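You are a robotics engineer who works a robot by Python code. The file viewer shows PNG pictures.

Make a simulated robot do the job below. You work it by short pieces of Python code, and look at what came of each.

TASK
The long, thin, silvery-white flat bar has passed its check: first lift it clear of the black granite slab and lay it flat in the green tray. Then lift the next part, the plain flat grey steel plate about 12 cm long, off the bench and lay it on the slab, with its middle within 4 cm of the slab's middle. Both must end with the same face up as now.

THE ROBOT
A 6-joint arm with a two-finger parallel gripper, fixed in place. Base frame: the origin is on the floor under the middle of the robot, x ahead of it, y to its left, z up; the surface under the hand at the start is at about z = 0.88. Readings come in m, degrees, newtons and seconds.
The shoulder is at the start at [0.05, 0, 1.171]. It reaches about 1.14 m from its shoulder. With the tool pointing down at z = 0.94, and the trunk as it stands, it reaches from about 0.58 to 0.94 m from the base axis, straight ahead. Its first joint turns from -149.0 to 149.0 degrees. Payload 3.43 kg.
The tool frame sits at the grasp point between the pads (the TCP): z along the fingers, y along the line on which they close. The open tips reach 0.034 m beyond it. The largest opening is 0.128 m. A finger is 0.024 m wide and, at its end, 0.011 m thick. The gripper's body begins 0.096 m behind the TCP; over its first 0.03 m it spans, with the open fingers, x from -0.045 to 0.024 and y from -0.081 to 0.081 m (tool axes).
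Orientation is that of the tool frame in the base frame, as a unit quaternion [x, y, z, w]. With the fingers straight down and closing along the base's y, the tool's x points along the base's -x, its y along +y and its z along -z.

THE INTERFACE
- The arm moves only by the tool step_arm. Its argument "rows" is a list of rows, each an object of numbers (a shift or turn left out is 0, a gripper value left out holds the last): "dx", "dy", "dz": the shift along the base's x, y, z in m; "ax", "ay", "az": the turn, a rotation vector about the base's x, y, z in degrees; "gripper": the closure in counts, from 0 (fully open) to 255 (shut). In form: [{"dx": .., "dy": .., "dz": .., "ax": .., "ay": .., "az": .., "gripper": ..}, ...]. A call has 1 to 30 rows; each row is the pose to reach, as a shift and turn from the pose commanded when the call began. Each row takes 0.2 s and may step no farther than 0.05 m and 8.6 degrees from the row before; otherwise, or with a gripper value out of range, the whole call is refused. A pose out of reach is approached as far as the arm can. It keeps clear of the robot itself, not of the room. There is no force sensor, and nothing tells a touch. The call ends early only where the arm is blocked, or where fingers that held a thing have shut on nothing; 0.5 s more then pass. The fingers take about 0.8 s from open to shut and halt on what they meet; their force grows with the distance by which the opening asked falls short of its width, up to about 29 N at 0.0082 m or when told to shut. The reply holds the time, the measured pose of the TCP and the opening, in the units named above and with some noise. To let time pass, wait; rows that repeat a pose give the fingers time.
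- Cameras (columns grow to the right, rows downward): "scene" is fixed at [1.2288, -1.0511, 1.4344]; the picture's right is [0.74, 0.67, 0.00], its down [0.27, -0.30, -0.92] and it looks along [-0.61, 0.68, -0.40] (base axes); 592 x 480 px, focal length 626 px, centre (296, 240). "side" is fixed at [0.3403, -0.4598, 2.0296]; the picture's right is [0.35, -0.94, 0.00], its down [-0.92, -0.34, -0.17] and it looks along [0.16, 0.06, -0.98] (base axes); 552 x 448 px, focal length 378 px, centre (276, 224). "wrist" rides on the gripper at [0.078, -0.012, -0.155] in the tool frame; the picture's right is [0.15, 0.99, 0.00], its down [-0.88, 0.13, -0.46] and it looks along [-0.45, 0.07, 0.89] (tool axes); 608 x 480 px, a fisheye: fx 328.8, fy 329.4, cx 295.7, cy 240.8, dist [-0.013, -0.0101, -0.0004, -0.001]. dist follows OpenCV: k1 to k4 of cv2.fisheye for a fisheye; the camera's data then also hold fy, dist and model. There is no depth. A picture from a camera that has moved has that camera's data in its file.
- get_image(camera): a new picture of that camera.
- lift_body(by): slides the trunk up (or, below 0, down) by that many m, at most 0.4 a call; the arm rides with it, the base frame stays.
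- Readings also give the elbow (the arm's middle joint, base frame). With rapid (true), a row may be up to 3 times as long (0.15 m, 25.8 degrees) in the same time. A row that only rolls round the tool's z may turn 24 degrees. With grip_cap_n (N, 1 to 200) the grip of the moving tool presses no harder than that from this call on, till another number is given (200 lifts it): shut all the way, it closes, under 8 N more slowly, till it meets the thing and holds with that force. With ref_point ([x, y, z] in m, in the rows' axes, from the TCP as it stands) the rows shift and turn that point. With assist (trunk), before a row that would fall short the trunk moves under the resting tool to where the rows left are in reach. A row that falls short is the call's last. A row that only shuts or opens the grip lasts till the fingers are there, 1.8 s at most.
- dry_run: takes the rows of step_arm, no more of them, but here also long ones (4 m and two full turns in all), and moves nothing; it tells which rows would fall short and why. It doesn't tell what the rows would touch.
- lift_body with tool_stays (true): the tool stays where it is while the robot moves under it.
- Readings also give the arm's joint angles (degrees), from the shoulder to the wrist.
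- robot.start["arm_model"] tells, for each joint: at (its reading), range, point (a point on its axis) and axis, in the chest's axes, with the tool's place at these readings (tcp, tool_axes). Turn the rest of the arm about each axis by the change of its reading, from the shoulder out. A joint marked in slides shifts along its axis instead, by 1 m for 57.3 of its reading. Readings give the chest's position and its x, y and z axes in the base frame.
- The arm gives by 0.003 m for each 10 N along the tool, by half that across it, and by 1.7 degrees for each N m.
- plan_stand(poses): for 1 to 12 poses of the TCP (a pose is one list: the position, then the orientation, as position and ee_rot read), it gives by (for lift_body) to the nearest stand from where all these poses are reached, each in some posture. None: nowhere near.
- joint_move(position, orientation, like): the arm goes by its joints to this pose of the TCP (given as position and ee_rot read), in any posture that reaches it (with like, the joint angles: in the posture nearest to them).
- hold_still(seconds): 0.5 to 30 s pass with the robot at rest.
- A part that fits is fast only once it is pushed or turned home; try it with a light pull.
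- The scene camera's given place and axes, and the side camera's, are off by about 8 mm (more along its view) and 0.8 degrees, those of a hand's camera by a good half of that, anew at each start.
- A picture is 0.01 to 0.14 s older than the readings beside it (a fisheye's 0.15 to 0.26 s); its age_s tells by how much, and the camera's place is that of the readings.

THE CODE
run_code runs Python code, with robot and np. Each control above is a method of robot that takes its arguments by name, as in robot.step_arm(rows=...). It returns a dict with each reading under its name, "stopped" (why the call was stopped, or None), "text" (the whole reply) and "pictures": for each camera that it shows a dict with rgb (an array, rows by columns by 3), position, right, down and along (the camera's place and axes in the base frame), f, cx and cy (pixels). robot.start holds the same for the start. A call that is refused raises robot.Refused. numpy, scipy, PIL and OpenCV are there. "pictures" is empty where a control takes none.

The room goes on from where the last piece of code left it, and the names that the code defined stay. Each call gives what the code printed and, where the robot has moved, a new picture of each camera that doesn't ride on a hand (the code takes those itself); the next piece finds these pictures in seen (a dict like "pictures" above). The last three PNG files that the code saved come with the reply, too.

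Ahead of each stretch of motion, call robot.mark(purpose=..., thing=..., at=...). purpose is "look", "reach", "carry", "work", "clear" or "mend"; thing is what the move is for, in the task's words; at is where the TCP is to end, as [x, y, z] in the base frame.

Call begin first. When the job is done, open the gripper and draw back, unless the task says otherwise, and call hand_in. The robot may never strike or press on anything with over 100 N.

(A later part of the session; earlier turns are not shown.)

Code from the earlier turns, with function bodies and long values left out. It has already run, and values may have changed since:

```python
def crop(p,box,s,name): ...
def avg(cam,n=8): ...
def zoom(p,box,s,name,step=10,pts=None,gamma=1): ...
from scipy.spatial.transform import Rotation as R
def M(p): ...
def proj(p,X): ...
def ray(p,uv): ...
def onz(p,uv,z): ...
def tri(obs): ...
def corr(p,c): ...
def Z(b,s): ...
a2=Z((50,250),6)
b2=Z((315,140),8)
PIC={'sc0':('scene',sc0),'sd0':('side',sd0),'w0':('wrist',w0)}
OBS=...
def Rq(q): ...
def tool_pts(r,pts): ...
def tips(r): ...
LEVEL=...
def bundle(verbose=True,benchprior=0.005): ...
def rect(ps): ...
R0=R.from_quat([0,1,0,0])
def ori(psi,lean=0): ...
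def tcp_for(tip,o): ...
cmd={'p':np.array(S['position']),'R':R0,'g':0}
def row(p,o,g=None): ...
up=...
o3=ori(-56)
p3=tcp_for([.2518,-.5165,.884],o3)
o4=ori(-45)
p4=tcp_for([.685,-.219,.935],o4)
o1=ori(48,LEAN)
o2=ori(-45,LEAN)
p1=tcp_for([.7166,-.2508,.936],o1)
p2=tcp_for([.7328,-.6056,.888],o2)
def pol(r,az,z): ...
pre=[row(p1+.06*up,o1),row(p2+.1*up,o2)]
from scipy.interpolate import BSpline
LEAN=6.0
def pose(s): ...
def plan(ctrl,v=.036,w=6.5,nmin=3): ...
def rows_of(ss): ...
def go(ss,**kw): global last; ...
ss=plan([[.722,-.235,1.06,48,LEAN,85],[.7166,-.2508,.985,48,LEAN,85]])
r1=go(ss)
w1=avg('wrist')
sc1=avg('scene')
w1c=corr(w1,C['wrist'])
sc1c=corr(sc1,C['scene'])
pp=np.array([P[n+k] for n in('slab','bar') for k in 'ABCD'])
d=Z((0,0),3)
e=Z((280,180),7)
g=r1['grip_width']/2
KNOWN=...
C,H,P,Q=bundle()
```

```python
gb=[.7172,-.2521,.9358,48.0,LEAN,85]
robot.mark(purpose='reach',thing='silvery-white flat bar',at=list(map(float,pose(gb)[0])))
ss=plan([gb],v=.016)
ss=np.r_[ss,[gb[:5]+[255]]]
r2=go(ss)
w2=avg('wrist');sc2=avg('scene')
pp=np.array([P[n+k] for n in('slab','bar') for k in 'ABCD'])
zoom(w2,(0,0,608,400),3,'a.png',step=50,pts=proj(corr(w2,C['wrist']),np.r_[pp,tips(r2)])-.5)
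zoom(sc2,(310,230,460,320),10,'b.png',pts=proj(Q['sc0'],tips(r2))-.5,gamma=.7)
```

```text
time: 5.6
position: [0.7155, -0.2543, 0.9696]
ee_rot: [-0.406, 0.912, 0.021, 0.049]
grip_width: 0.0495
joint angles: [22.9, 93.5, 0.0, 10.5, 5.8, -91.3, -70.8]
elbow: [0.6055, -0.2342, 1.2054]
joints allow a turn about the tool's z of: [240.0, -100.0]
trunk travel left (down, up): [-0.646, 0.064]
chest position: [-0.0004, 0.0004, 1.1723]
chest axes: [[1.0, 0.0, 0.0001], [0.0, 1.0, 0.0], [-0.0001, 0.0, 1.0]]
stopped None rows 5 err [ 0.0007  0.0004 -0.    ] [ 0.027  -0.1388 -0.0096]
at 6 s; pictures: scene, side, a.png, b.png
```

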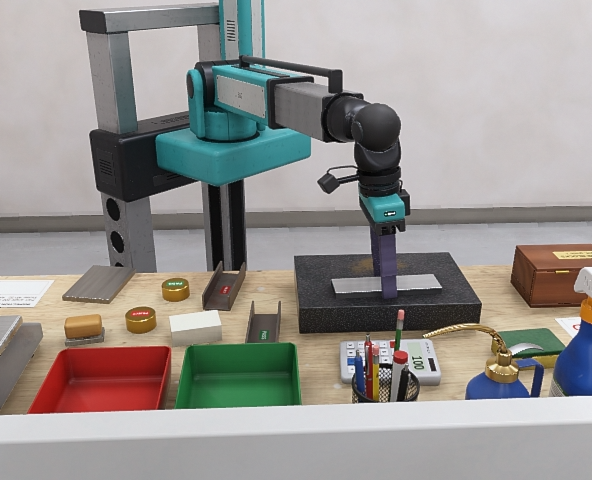

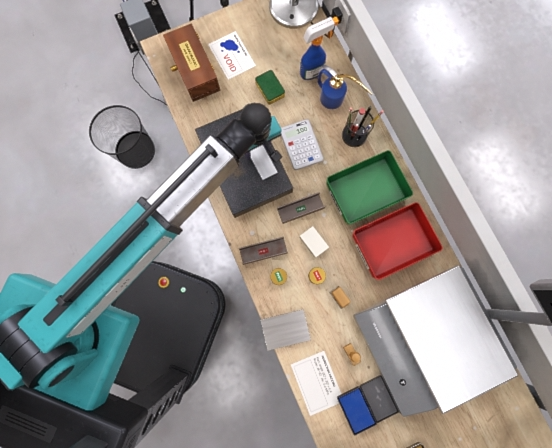

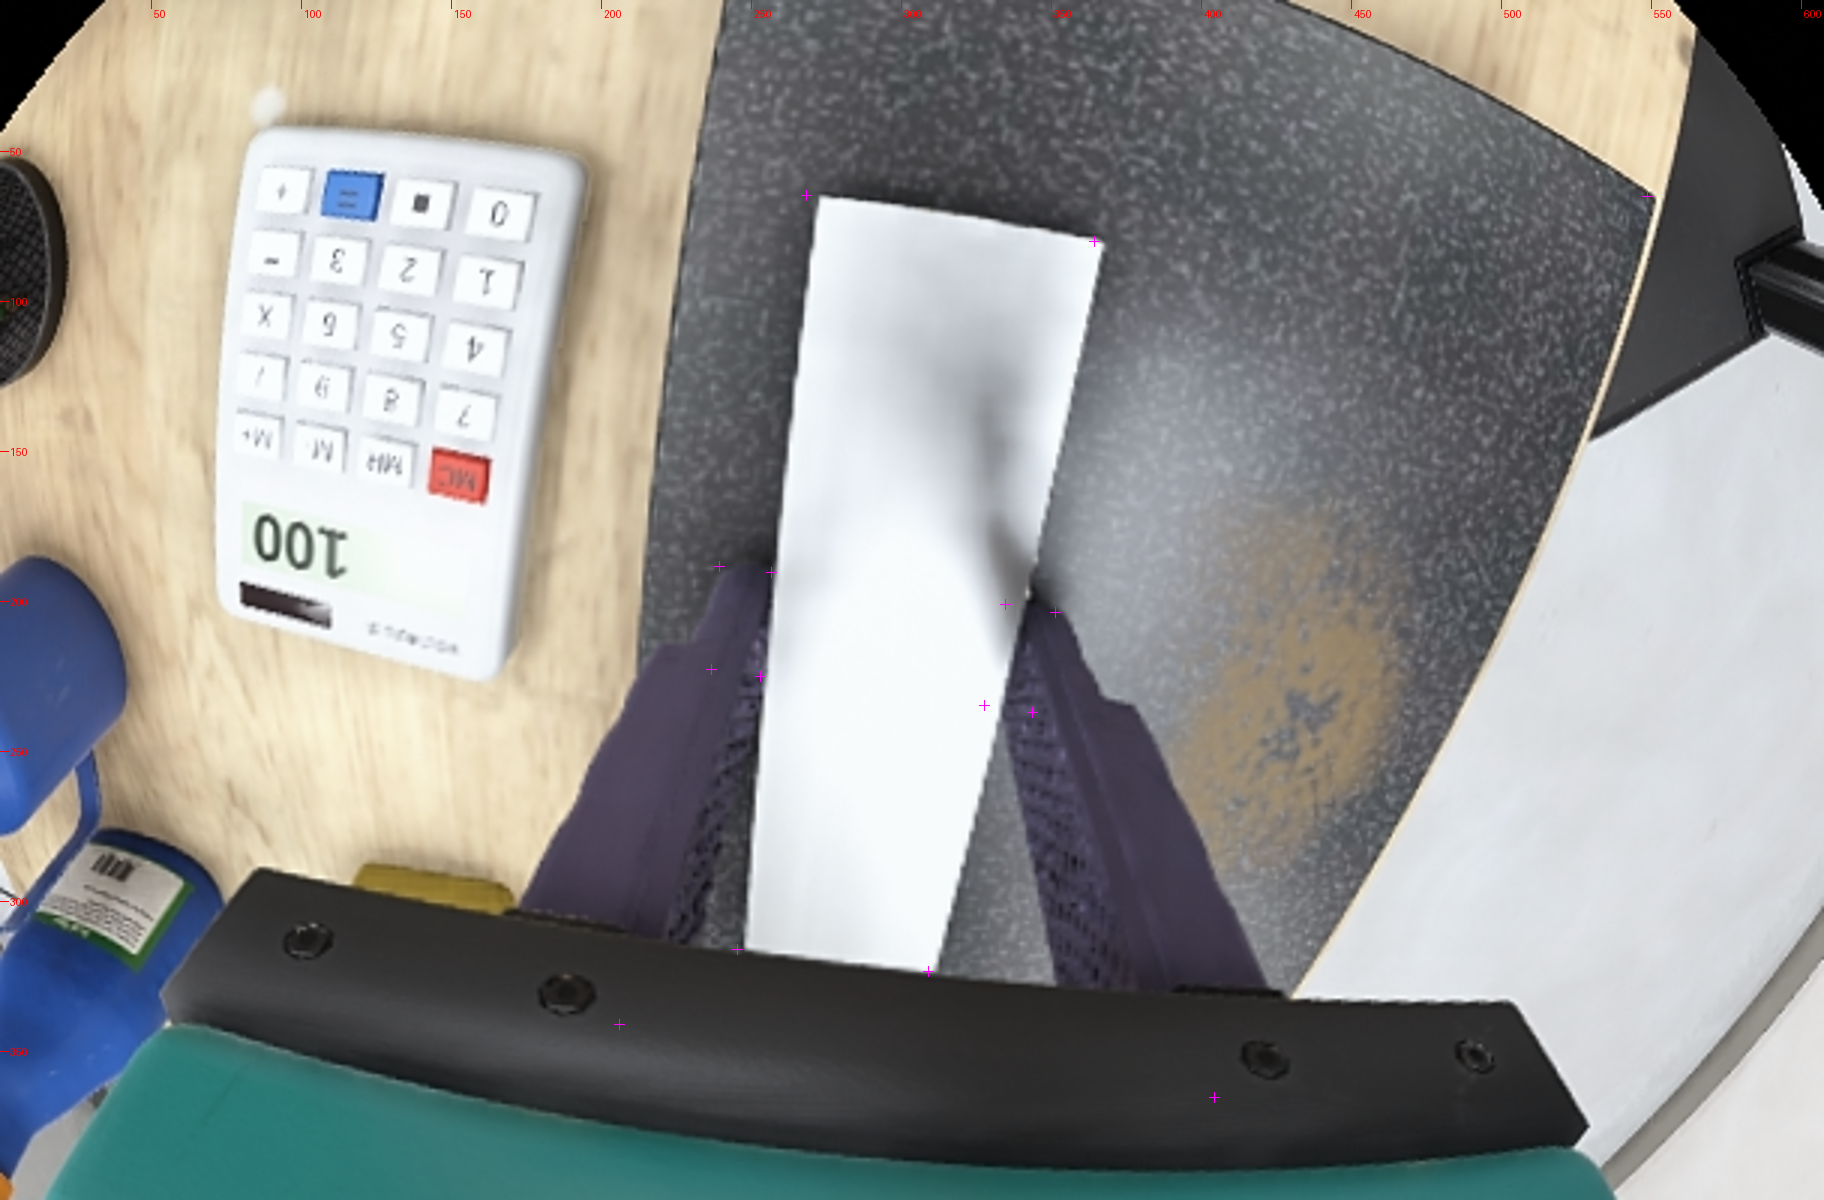

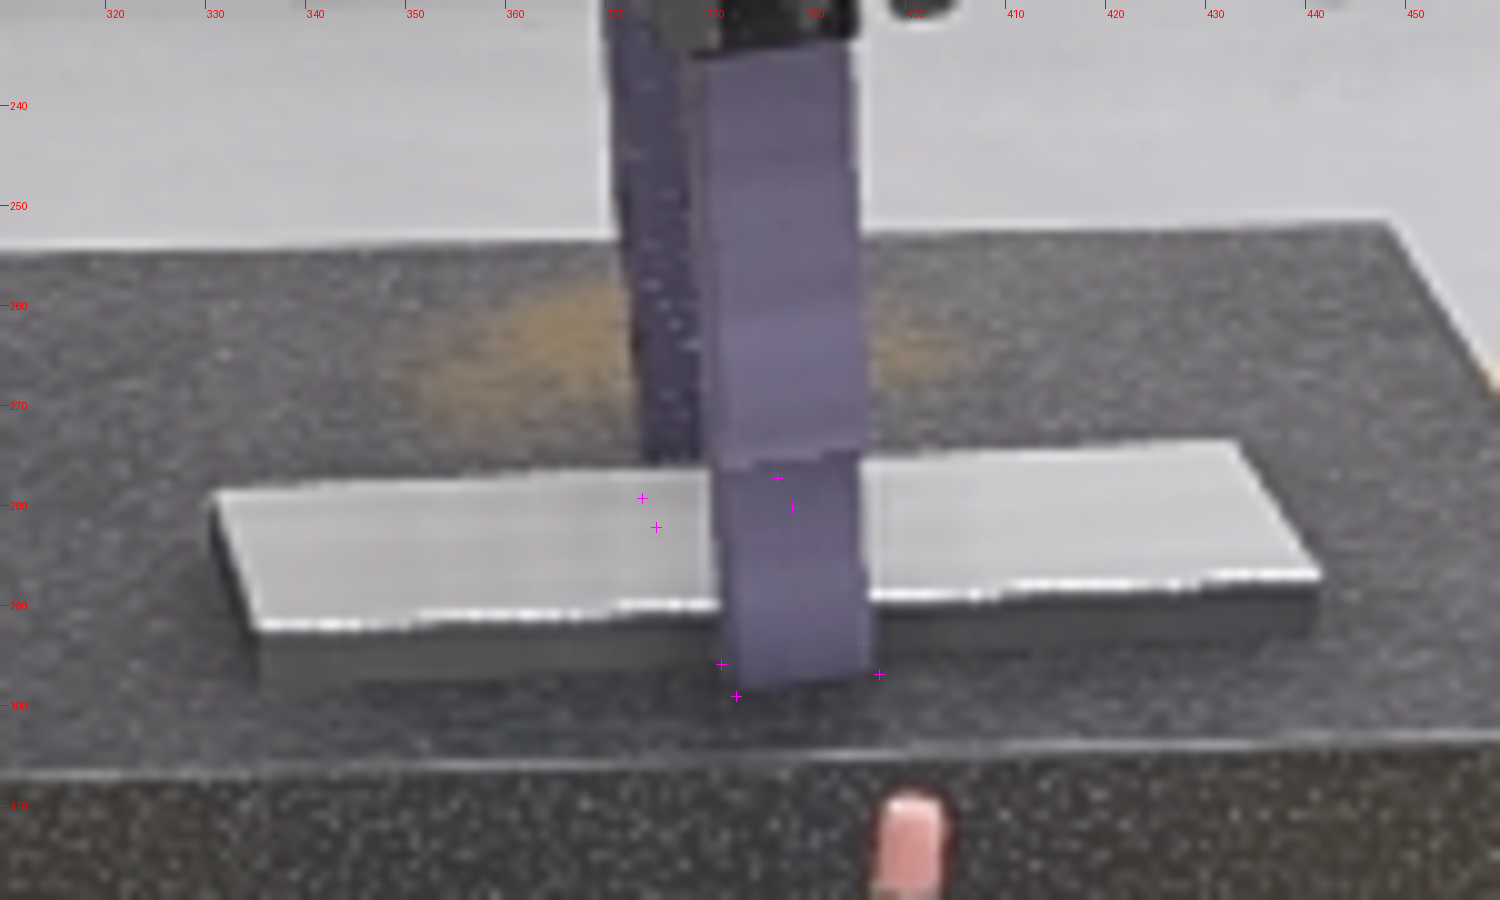

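```python
rim=np.array([onz(Q['sd0'],b2(*uv),.9325) for uv in [(82,310),(597,73),(792,436),(258,686)]]); print(rect(rim))
tc=rim.mean(0)
ss=plan([[gb[0],gb[1],1.005,48,LEAN,255],[.705,-.43,1.01,-5,LEAN,255],[tc[0],tc[1],1.005,-45,LEAN,255],[tc[0],tc[1],.955,-45,LEAN,255]],v=.032,w=6.5)
print(len(ss)); print(ss[:,:4])
dr=robot.dry_run(rows=rows_of(ss))['text']; print(dr)
if 'every row' in dr:
    robot.mark(purpose='carry',thing='silvery-white flat bar',at=list(map(float,pose([tc[0],tc[1],.888,-45,LEAN])[0])))
    r3=go(ss)
    w3=avg('wrist');sc3=avg('scene');sd3=avg('side')
    zoom(w3,(0,0,608,400),3,'a.png',step=50,pts=proj(corr(w3,C['wrist']),rim)-.5)
    zoom(sc3,(150,280,350,420),7,'b.png')
    zoom(sd3,(315,130,450,250),8,'c.png')
```

```text
(array([ 0.7346, -0.6058,  0.9325]), np.float64(0.2215), np.float64(0.1566), np.float64(-44.29), np.float64(-135.71))
21
[[  0.7172  -0.2522   0.9397  47.9781]
 [  0.7171  -0.2533   0.951   47.6427]
 [  0.7168  -0.2585   0.9682  46.0863]
 [  0.7158  -0.2724   0.9867  41.9487]
 [  0.7145  -0.2914   0.9983  36.3065]
 [  0.7131  -0.3119   1.0044  30.1728]
 [  0.7117  -0.333    1.0071  23.9036]
 [  0.7103  -0.3541   1.0078  17.6328]
 [  0.7095  -0.3759   1.0083  11.3621]
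 [  0.7093  -0.3983   1.0086   5.0913]
 [  0.7099  -0.4214   1.0087  -1.1794]
 [  0.7112  -0.4454   1.0087  -7.4502]
 [  0.7133  -0.4703   1.0085 -13.721 ]
 [  0.7165  -0.4963   1.008  -19.9917]
 [  0.7207  -0.5234   1.0073 -26.2606]
 [  0.7252  -0.5504   1.0045 -32.3878]
 [  0.7294  -0.5751   0.9975 -38.0158]
 [  0.7326  -0.5944   0.9848 -42.4125]
 [  0.7342  -0.6036   0.9697 -44.4951]
 [  0.7345  -0.6057   0.9587 -44.9708]
 [  0.7346  -0.6058   0.955  -45.    ]]
every row is in reach
time: 10.2
position: [0.7311, -0.6019, 0.989]
ee_rot: [0.381, 0.923, -0.018, 0.049]
grip_width: 0.0495
joint angles: [41.5, 94.0, 0.0, 21.0, -0.2, -88.0, 3.4]
elbow: [0.6378, -0.519, 1.2271]
joints allow a turn about the tool's z of: [160.0, -170.0]
trunk travel left (down, up): [-0.646, 0.064]
chest position: [-0.0002, 0.0002, 1.1723]
chest axes: [[1.0, 0.0, -0.0001], [0.0, 1.0, 0.0002], [0.0001, -0.0002, 1.0]]
stopped None rows 21 err [-0.0009  0.0014  0.0002] [ 0.1805 -0.1525  0.1522]
at 10 s; pictures: scene, side, a.png, b.png, c.png
```

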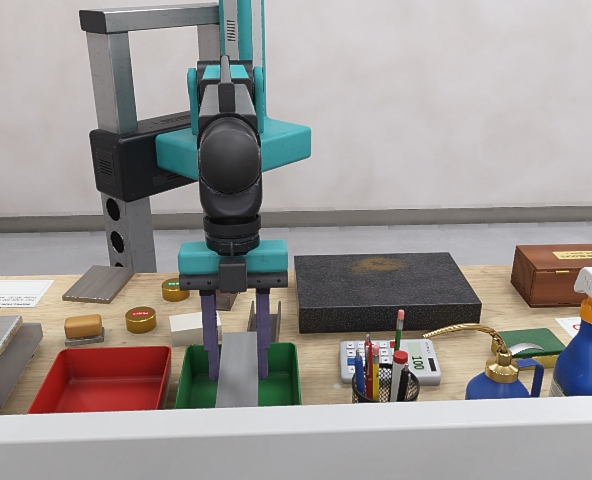

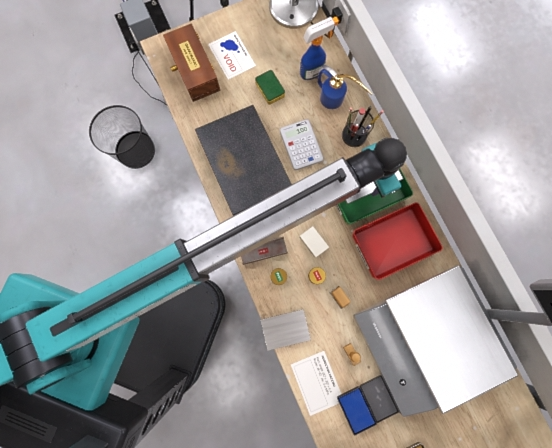

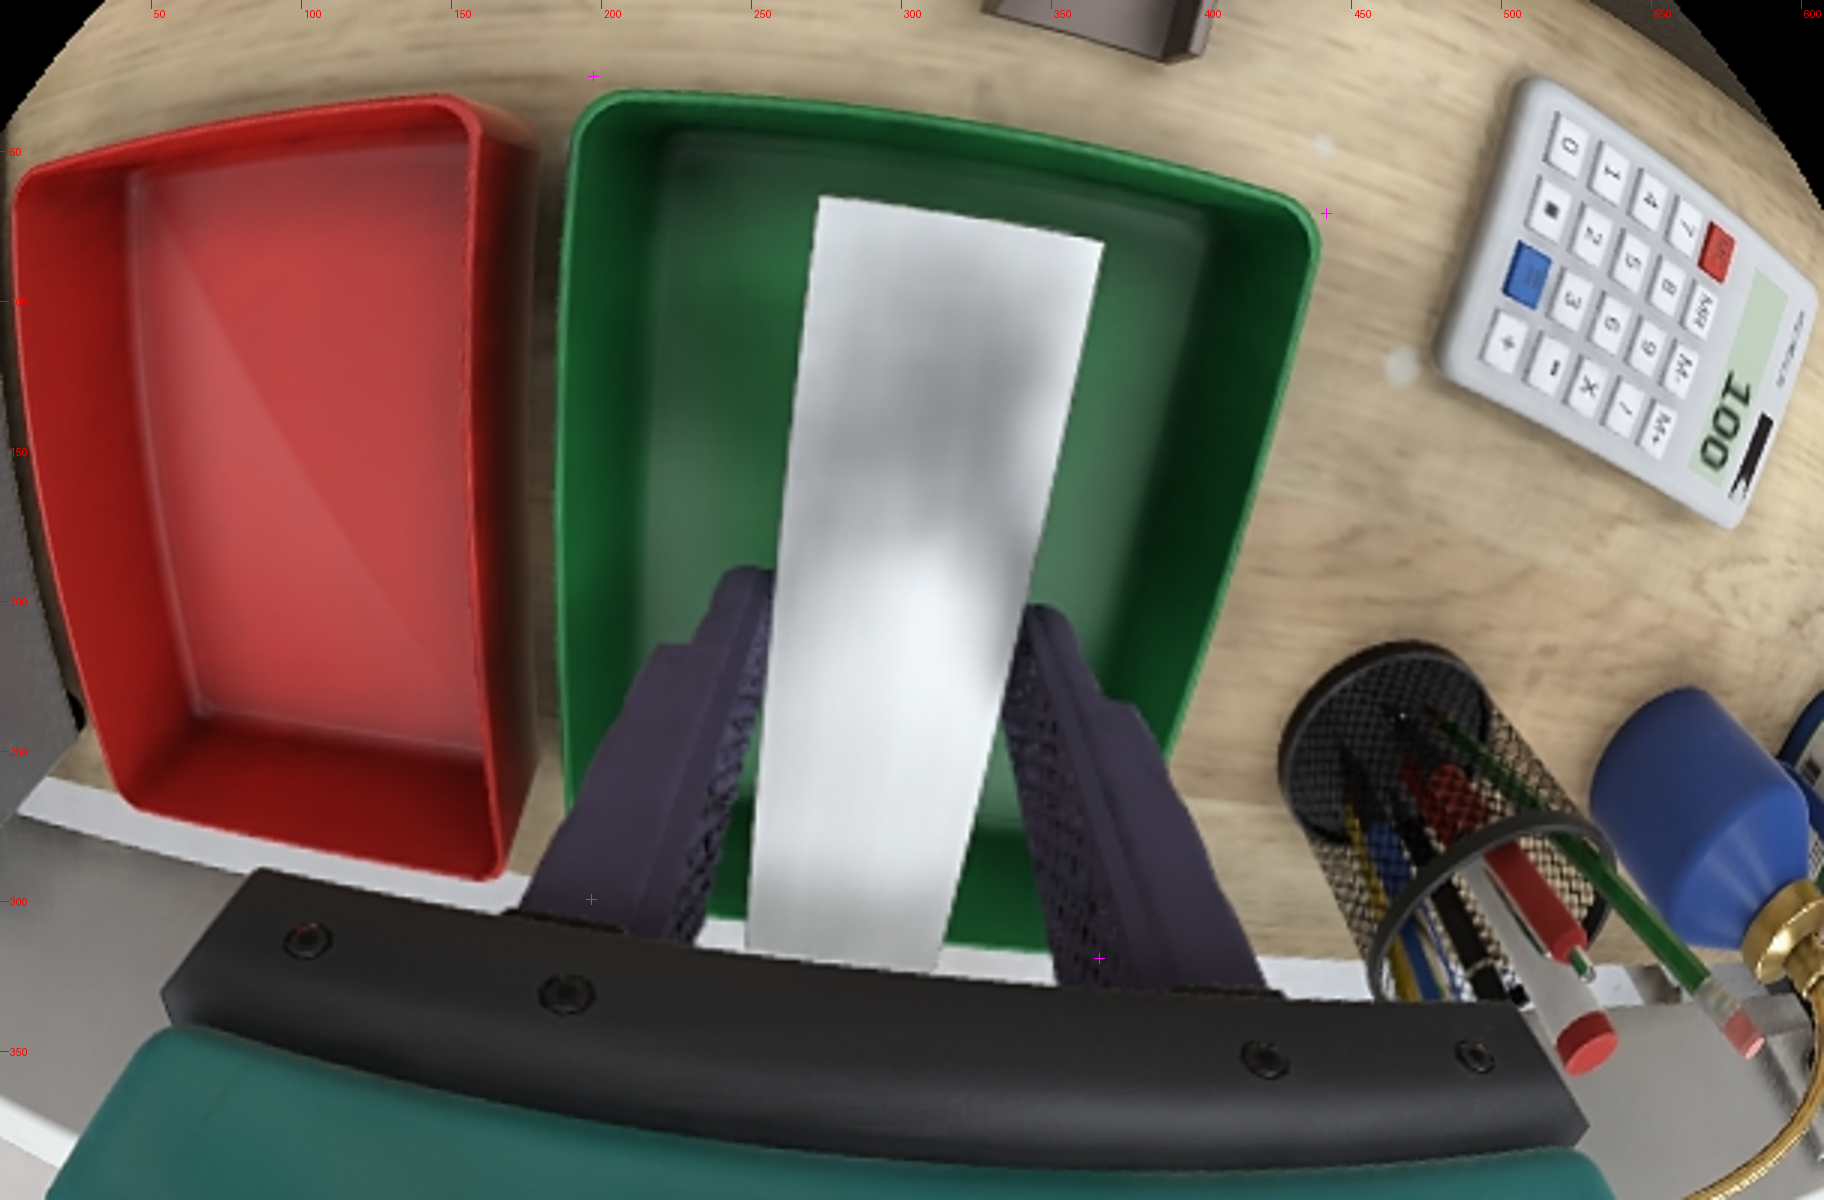

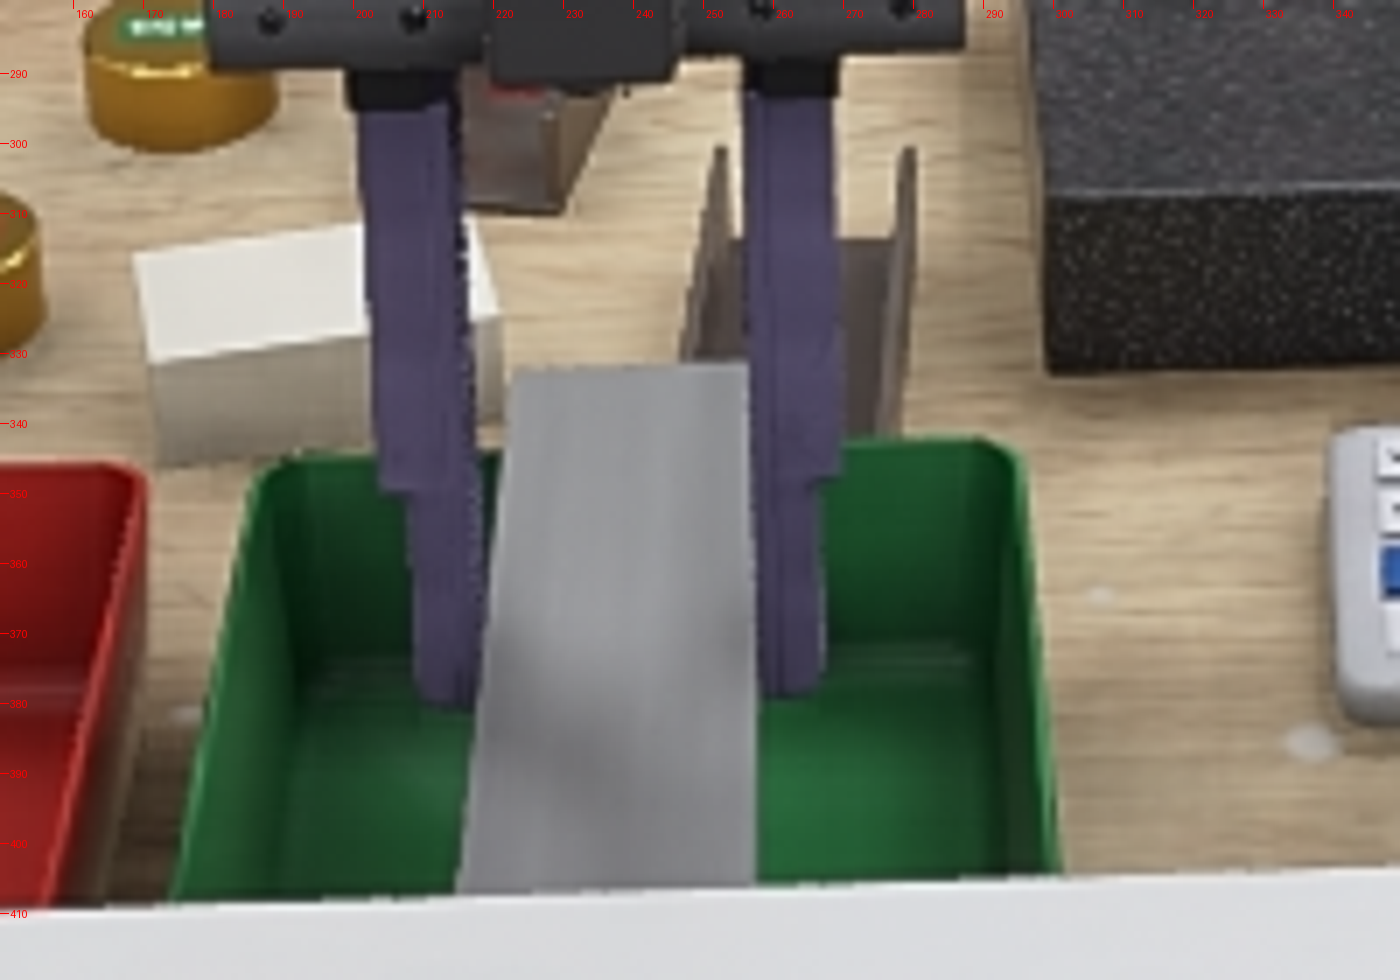

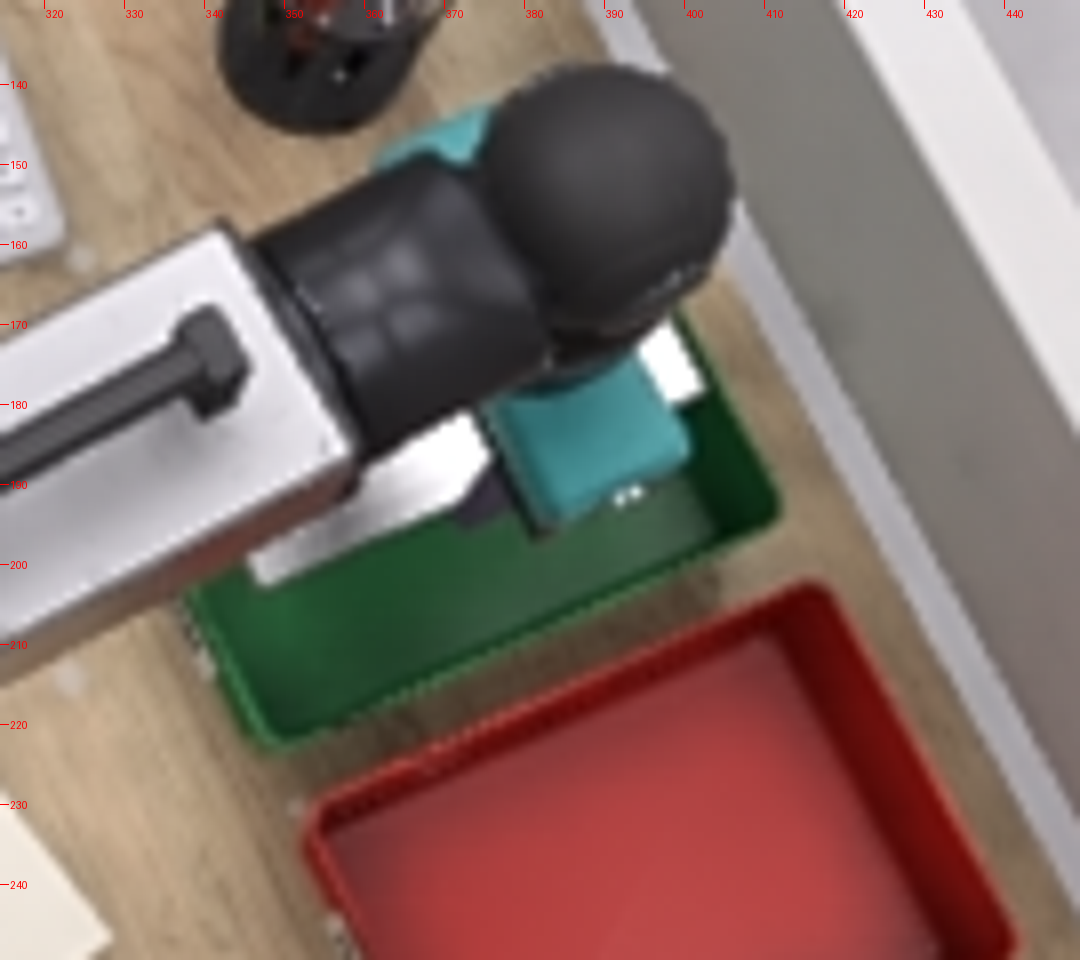

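```python
PIC['w2']=('wrist',w2);PIC['w3']=('wrist',w3)
OBS['slabA']['w2']=d(1655,197);OBS['calcred']['w2']=d(460,476);OBS['spot3']['w2']=d(267,105)
OBS['calcred']['w3']=d(1715,252);OBS['spot3']['w3']=d(1403,366)
e3=Z((150,280),7)
OBS['spot3']['sc0']=e3(1311,744)
OBS['spot4']={'w3':d(1323,146),'sc0':e3(1101,596)};LEVEL['bench'].append('spot4')
OBS['calcdot']={'w1':d(493,184),'w2':d(421,203),'w3':d(1545,209)}
C,H,P,Q=bundle(False)
U=np.array([[1,-1,0],[1,1,0]])/2**.5
wq=Q['w3']
for nm,uv,z in [('rim near',(950,122),.9325),('rim far',(980,947),.9325),('rim far',(725,917),.9325),('rim l',(556,500),.9325),('rim r',(1243,560),.9325),
  ('floor nl',(668,133),.8855),('floor nr',(1207,211),.8855),('floor far',(1000,828),.8855),('floor l',(640,500),.8855),('floor r',(1135,560),.8855),
  ('bar n',(820,196),.9647),('bar n',(1104,242),.9647),('bar f',(745,950),.9647),('bar f',(937,972),.9647)]:
    print(nm,U@onz(wq,d(*uv),z))
print('tip',U@tool_pts(r3,[[0,0,.034]])[0])
print('floor corners',tri([(wq,d(668,133)),(Q['sc0'],a2(868,775))]),tri([(wq,d(1207,211)),(Q['sc0'],a2(1432,752))]))
```

```text
cost 90.67403424210671 dof 110
scene [ 0.005  -0.002  -0.0035] [-0.0154 -0.1965  0.036 ]
side [-0.0023 -0.0023  0.0017] [ 0.2971 -0.2527  0.3004]
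wrist [-0.0012  0.0007 -0.0051] [-0.1109 -0.2769  0.3834]
{'slab': (np.float64(0.9328), np.float64(0.001)), 'bar': (np.float64(0.9447), np.float64(0.001)), 'bench': (np.float64(0.8797), np.float64(0.0012)), 'pl': (np.float64(0.8882), np.float64(0.0014)), 'w': (np.float64(0.9081), np.float64(0.0012))}
rim near [0.8392 0.0867]
rim far [1.058  0.1331]
rim far [1.0574 0.056 ]
rim l [0.9325 0.0097]
rim r [0.924  0.1713]
floor nl [0.8476 0.0196]
floor nr [0.8466 0.1568]
floor far [1.0487 0.1409]
floor l [0.9494 0.0192]
floor r [0.9474 0.1601]
bar n [0.8568 0.0654]
bar n [0.8568 0.115 ]
bar f [1.036 0.065]
bar f [1.0362 0.1153]
tip [0.9461 0.0915]
floor corners [ 0.6128 -0.5858  0.8806] [ 0.7104 -0.4868  0.8812]
at 10 s; pictures: none, as the robot has not moved
```

```python
pb=[tc[0],tc[1]-.001,.8862,-45,LEAN,255]
robot.mark(purpose='carry',thing='silvery-white flat bar',at=list(map(float,pose(pb)[0])))
ss=plan([pb],v=.016)
r4=go(ss)
w4=avg('wrist');sc4=avg('scene')
zoom(w4,(0,0,608,400),3,'a.png',step=50)
zoom(sc4,(150,280,350,420),7,'b.png')
```

```text
time: 11.8
position: [0.732, -0.6057, 0.919]
ee_rot: [0.381, 0.923, -0.018, 0.049]
grip_width: 0.0495
joint angles: [41.5, 89.6, 0.0, 21.0, -0.2, -83.5, 3.4]
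elbow: [0.6409, -0.5216, 1.1676]
joints allow a turn about the tool's z of: [160.0, -170.0]
trunk travel left (down, up): [-0.646, 0.064]
chest position: [-0.0002, 0.0002, 1.1723]
chest axes: [[1.0, 0.0, -0.0001], [0.0, 1.0, 0.0002], [0.0001, -0.0002, 1.0]]
stopped None rows 6 err [-0.     -0.0014 -0.001 ] [ 0.1805 -0.1525  0.1522]
at 12 s; pictures: scene, side, a.png, b.png
```

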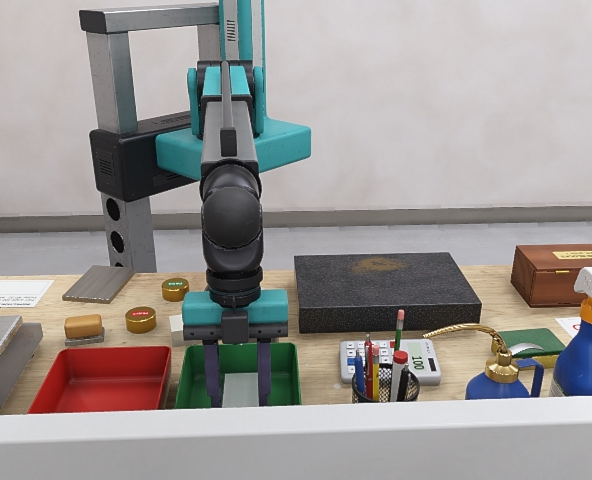

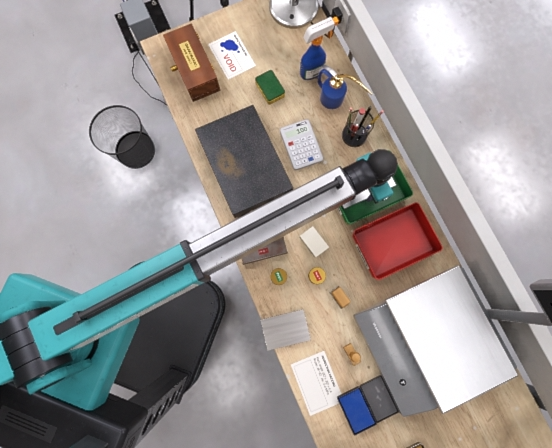

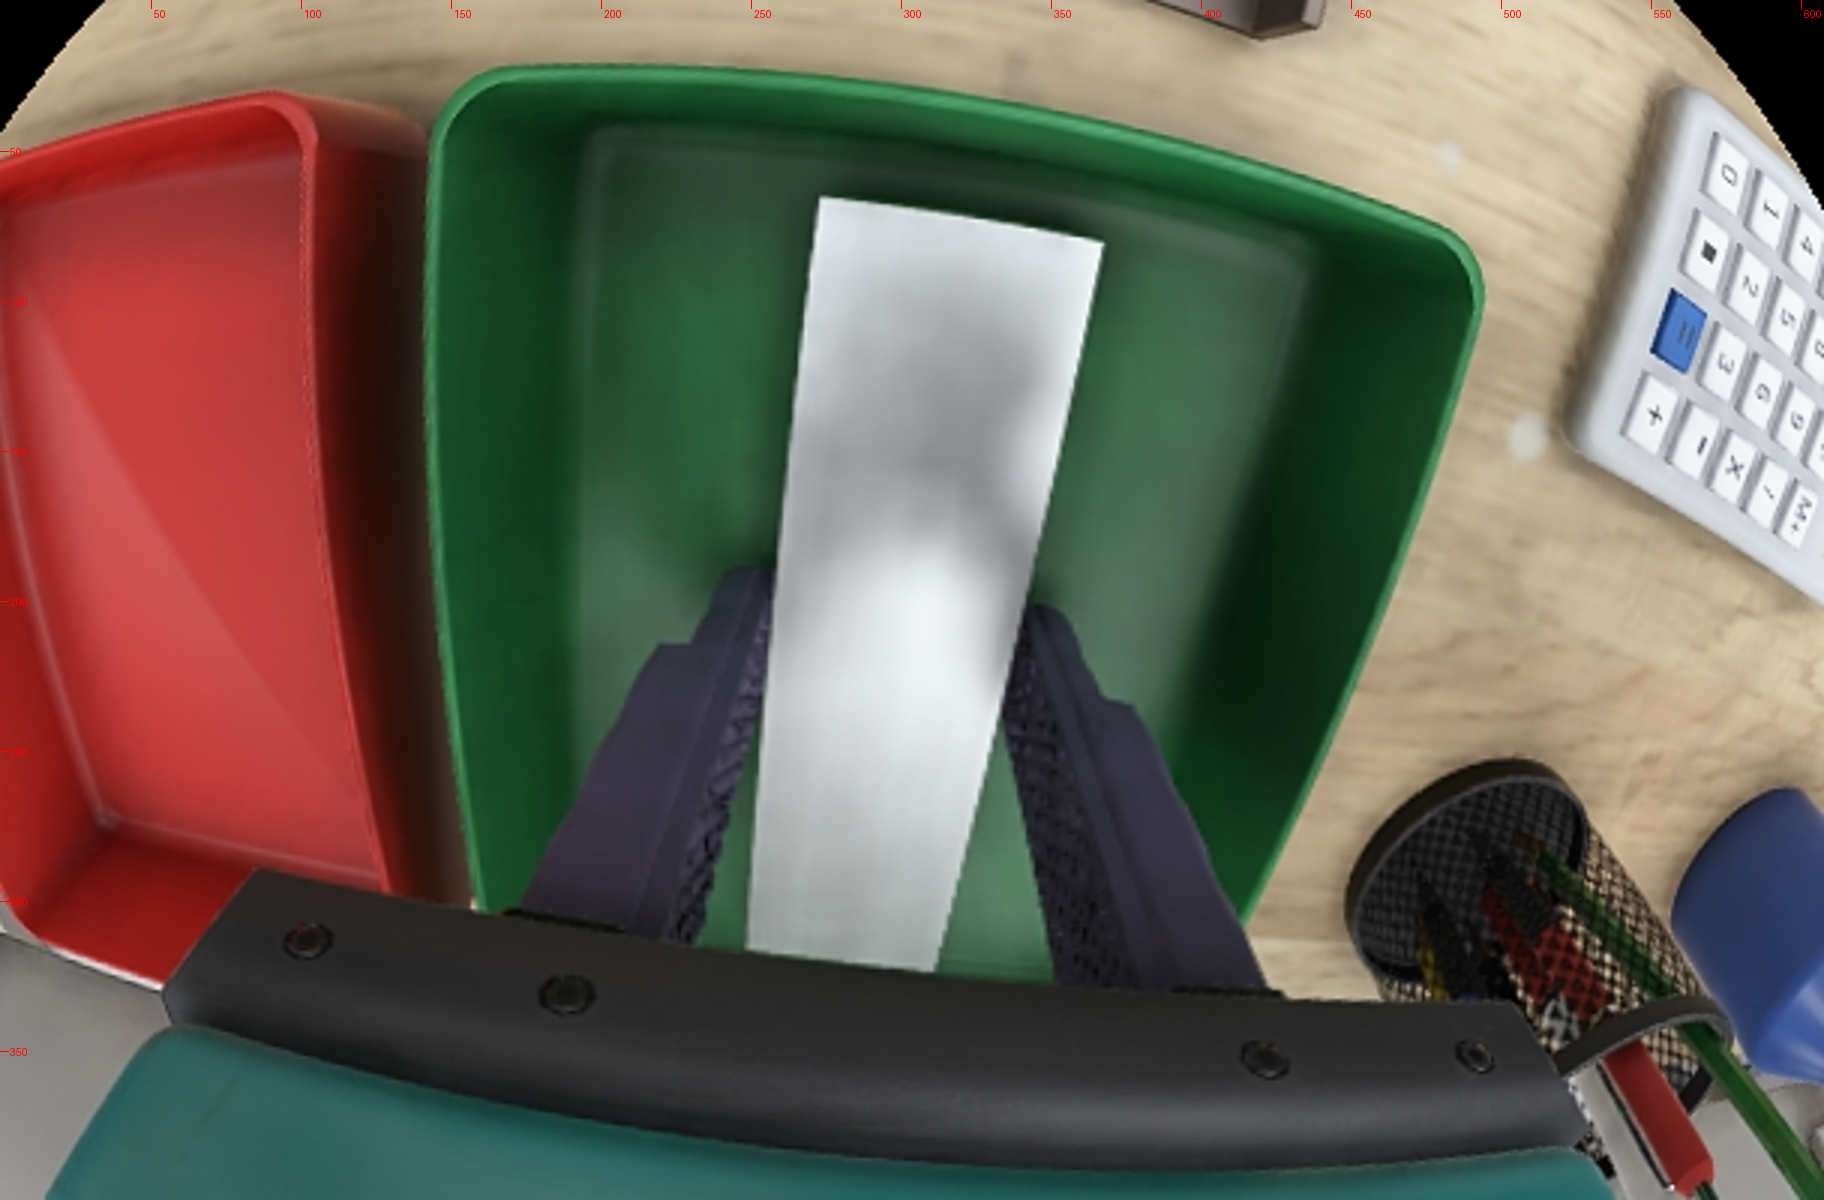

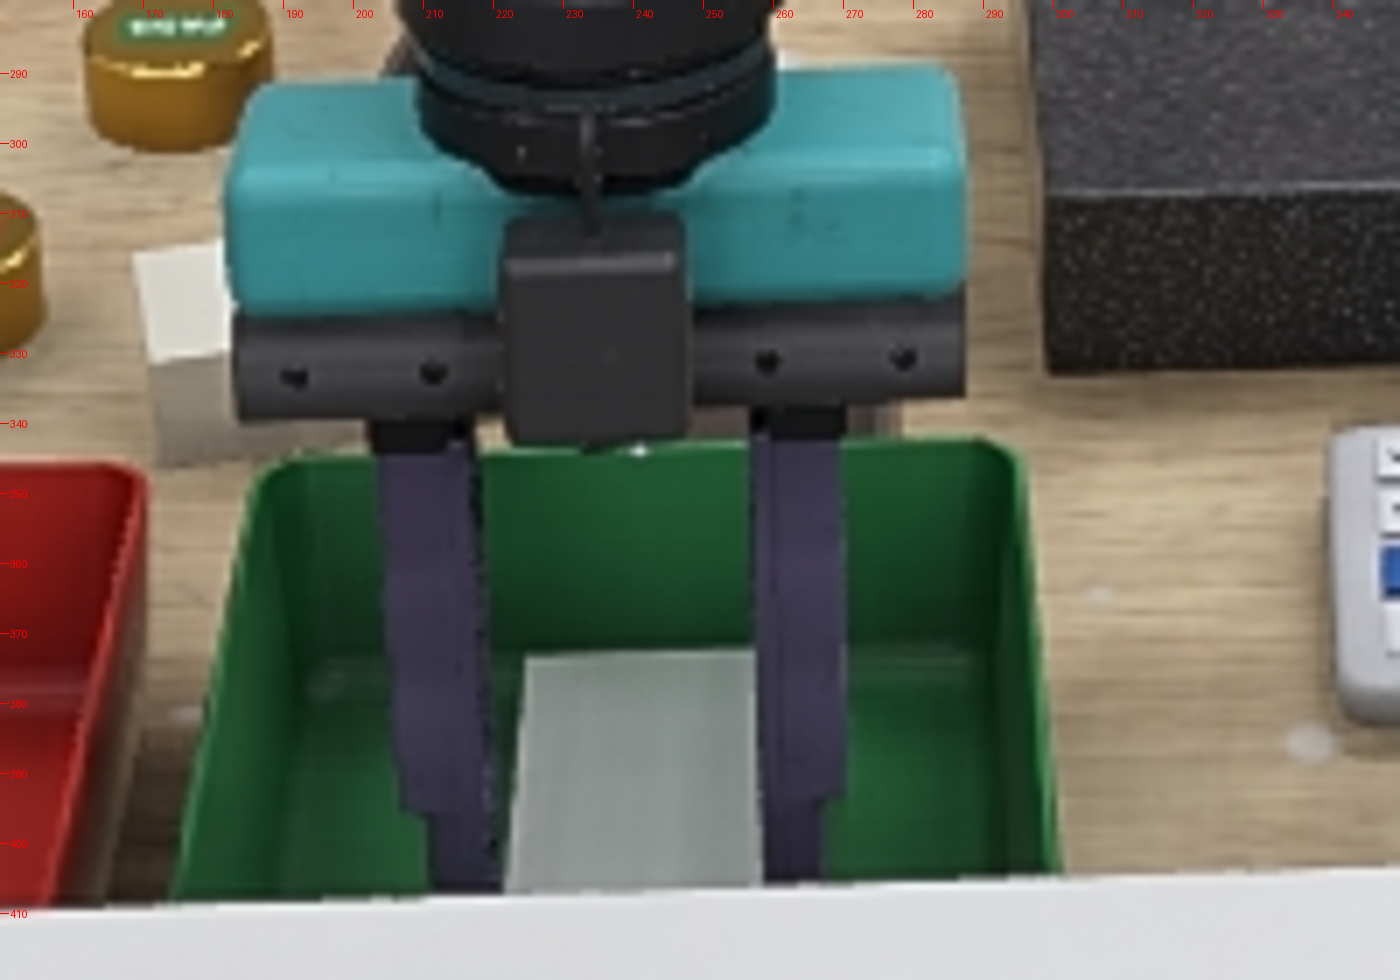

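```python
PIC['w4']=('wrist',w4)
OBS['spot3']['w4']=d(1526,438);OBS['spot4']['w4']=d(1449,156);OBS['calcdot']['w4']=d(1708,252)
C,H,P,Q=bundle(False)
pc,_,_,_,pa=rect([P['pl'+k] for k in 'ABCD']); print(pc,pa)
rel=np.array(pb[:5]+[105.])
old=cmd['s'].copy(); cmd['s']=rel
ss=plan([[pb[0],pb[1],.96,-45,LEAN,105],[pb[0]-.02,pb[1]+.005,1.005,-45,LEAN,105],[.30,-.525,1.0,pa,0,0],[pc[0],pc[1],.97,pa,0,0],[pc[0],pc[1],.93,pa,0,0]],v=.042)
cmd['s']=old
print(ss)
dr=robot.dry_run(rows=rows_of(ss))['text']; print(dr)
if 'every row' in dr:
    robot.mark(purpose='clear',thing='silvery-white flat bar',at=list(map(float,pose(rel)[0])))
    r5=go([rel])
    w5=avg('wrist',3); zoom(w5,(0,0,608,400),2,'c.png',step=50)
    if r5['grip_width']>.066:
        robot.mark(purpose='reach',thing='plain flat grey steel plate',at=[float(pc[0]),float(pc[1]),.916])
        r6=go(ss)
        w6=avg('wrist');sc6=avg('scene')
        pp=np.array([P['pl'+k] for k in 'ABCD'])
        zoom(w6,(0,0,608,400),3,'a.png',step=50,pts=proj(corr(w6,C['wrist']),np.r_[pp,tips(r6)])-.5)
        zoom(sc6,(30,220,170,320),10,'b.png',pts=proj(Q['sc0'],tips(r6))-.5)
```

```text
cost 100.85135974191964 dof 116
scene [ 0.0045 -0.0018 -0.0042] [-0.0021 -0.1912  0.032 ]
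side [-0.0025 -0.0022  0.0005] [ 0.2747 -0.2497  0.3219]
wrist [-0.0009  0.0009 -0.0052] [-0.0427 -0.2884  0.3861]
{'slab': (np.float64(0.9326), np.float64(0.001)), 'bar': (np.float64(0.9446), np.float64(0.001)), 'bench': (np.float64(0.8793), np.float64(0.0012)), 'pl': (np.float64(0.8879), np.float64(0.0014)), 'w': (np.float64(0.9078), np.float64(0.0012))}
[ 0.2493 -0.5143  0.8879] -56.23
[[  0.7345  -0.6068   0.8915 -45.       6.     105.    ]
 [  0.7343  -0.6067   0.9068 -45.       6.     105.    ]
 [  0.7334  -0.6065   0.9311 -45.       6.     105.    ]
 [  0.73    -0.6056   0.9625 -45.       6.     105.    ]
 [  0.7116  -0.6016   0.9909 -45.2486   5.8672 102.676 ]
 [  0.6735  -0.5944   0.9979 -46.19     5.3642  93.8737]
 [  0.6344  -0.587    1.0009 -47.2081   4.8202  84.3542]
 [  0.5952  -0.5797   1.0023 -48.248    4.2647  74.6316]
 [  0.556   -0.5724   1.0027 -49.2994   3.7029  64.8011]
 [  0.5168  -0.5652   1.0026 -50.3581   3.1372  54.9016]
 [  0.4775  -0.5579   1.0021 -51.417    2.5715  45.0012]
 [  0.4383  -0.5506   1.0012 -52.461    2.0137  35.2404]
 [  0.3991  -0.5433   0.9999 -53.4835   1.4674  25.6797]
 [  0.3599  -0.536    0.9979 -54.4735   0.9385  16.4234]
 [  0.3213  -0.5287   0.9947 -55.3943   0.4465   7.8138]
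 [  0.2857  -0.5219   0.989  -56.1143   0.0618   1.0815]
 [  0.2605  -0.5166   0.9721 -56.23     0.       0.    ]
 [  0.2513  -0.5147   0.9501 -56.23     0.       0.    ]
 [  0.2494  -0.5143   0.9351 -56.23     0.       0.    ]
 [  0.2493  -0.5143   0.93   -56.23     0.       0.    ]]
every row is in reach
time: 12.5
position: [0.7323, -0.6047, 0.9207]
ee_rot: [0.381, 0.923, -0.019, 0.049]
grip_width: 0.0758
joint angles: [41.5, 89.6, 0.0, 21.0, -0.2, -83.5, 3.4]
elbow: [0.6418, -0.519, 1.1659]
joints allow a turn about the tool's z of: [160.0, -170.0]
trunk travel left (down, up): [-0.646, 0.064]
chest position: [-0.0003, 0.0003, 1.1724]
chest axes: [[1.0, 0.0, 0.0], [0.0, 1.0, 0.0001], [0.0, -0.0001, 1.0]]
stopped None rows 1 err [ 0.0003 -0.0004  0.0007] [ 0.0748 -0.1087  0.1467]
time: 16.8
position: [0.2498, -0.5144, 0.963]
ee_rot: [0.471, 0.882, -0.001, 0.0]
grip_width: 0.1273
joint angles: [68.8, 93.9, 0.0, 1.9, -0.1, -93.9, -12.6]
elbow: [0.2127, -0.4214, 1.2053]
joints allow a turn about the tool's z of: [180.0, -160.0]
trunk travel left (down, up): [-0.646, 0.064]
chest position: [-0.0005, 0.0004, 1.1723]
chest axes: [[1.0, 0.0, 0.0002], [0.0, 1.0, 0.0], [-0.0002, 0.0, 1.0]]
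stopped None rows 20 err [ 0.0005 -0.0001 -0.001 ] [-0.1011  0.054   0.0244]
at 17 s; pictures: scene, side, c.png, a.png, b.png
```

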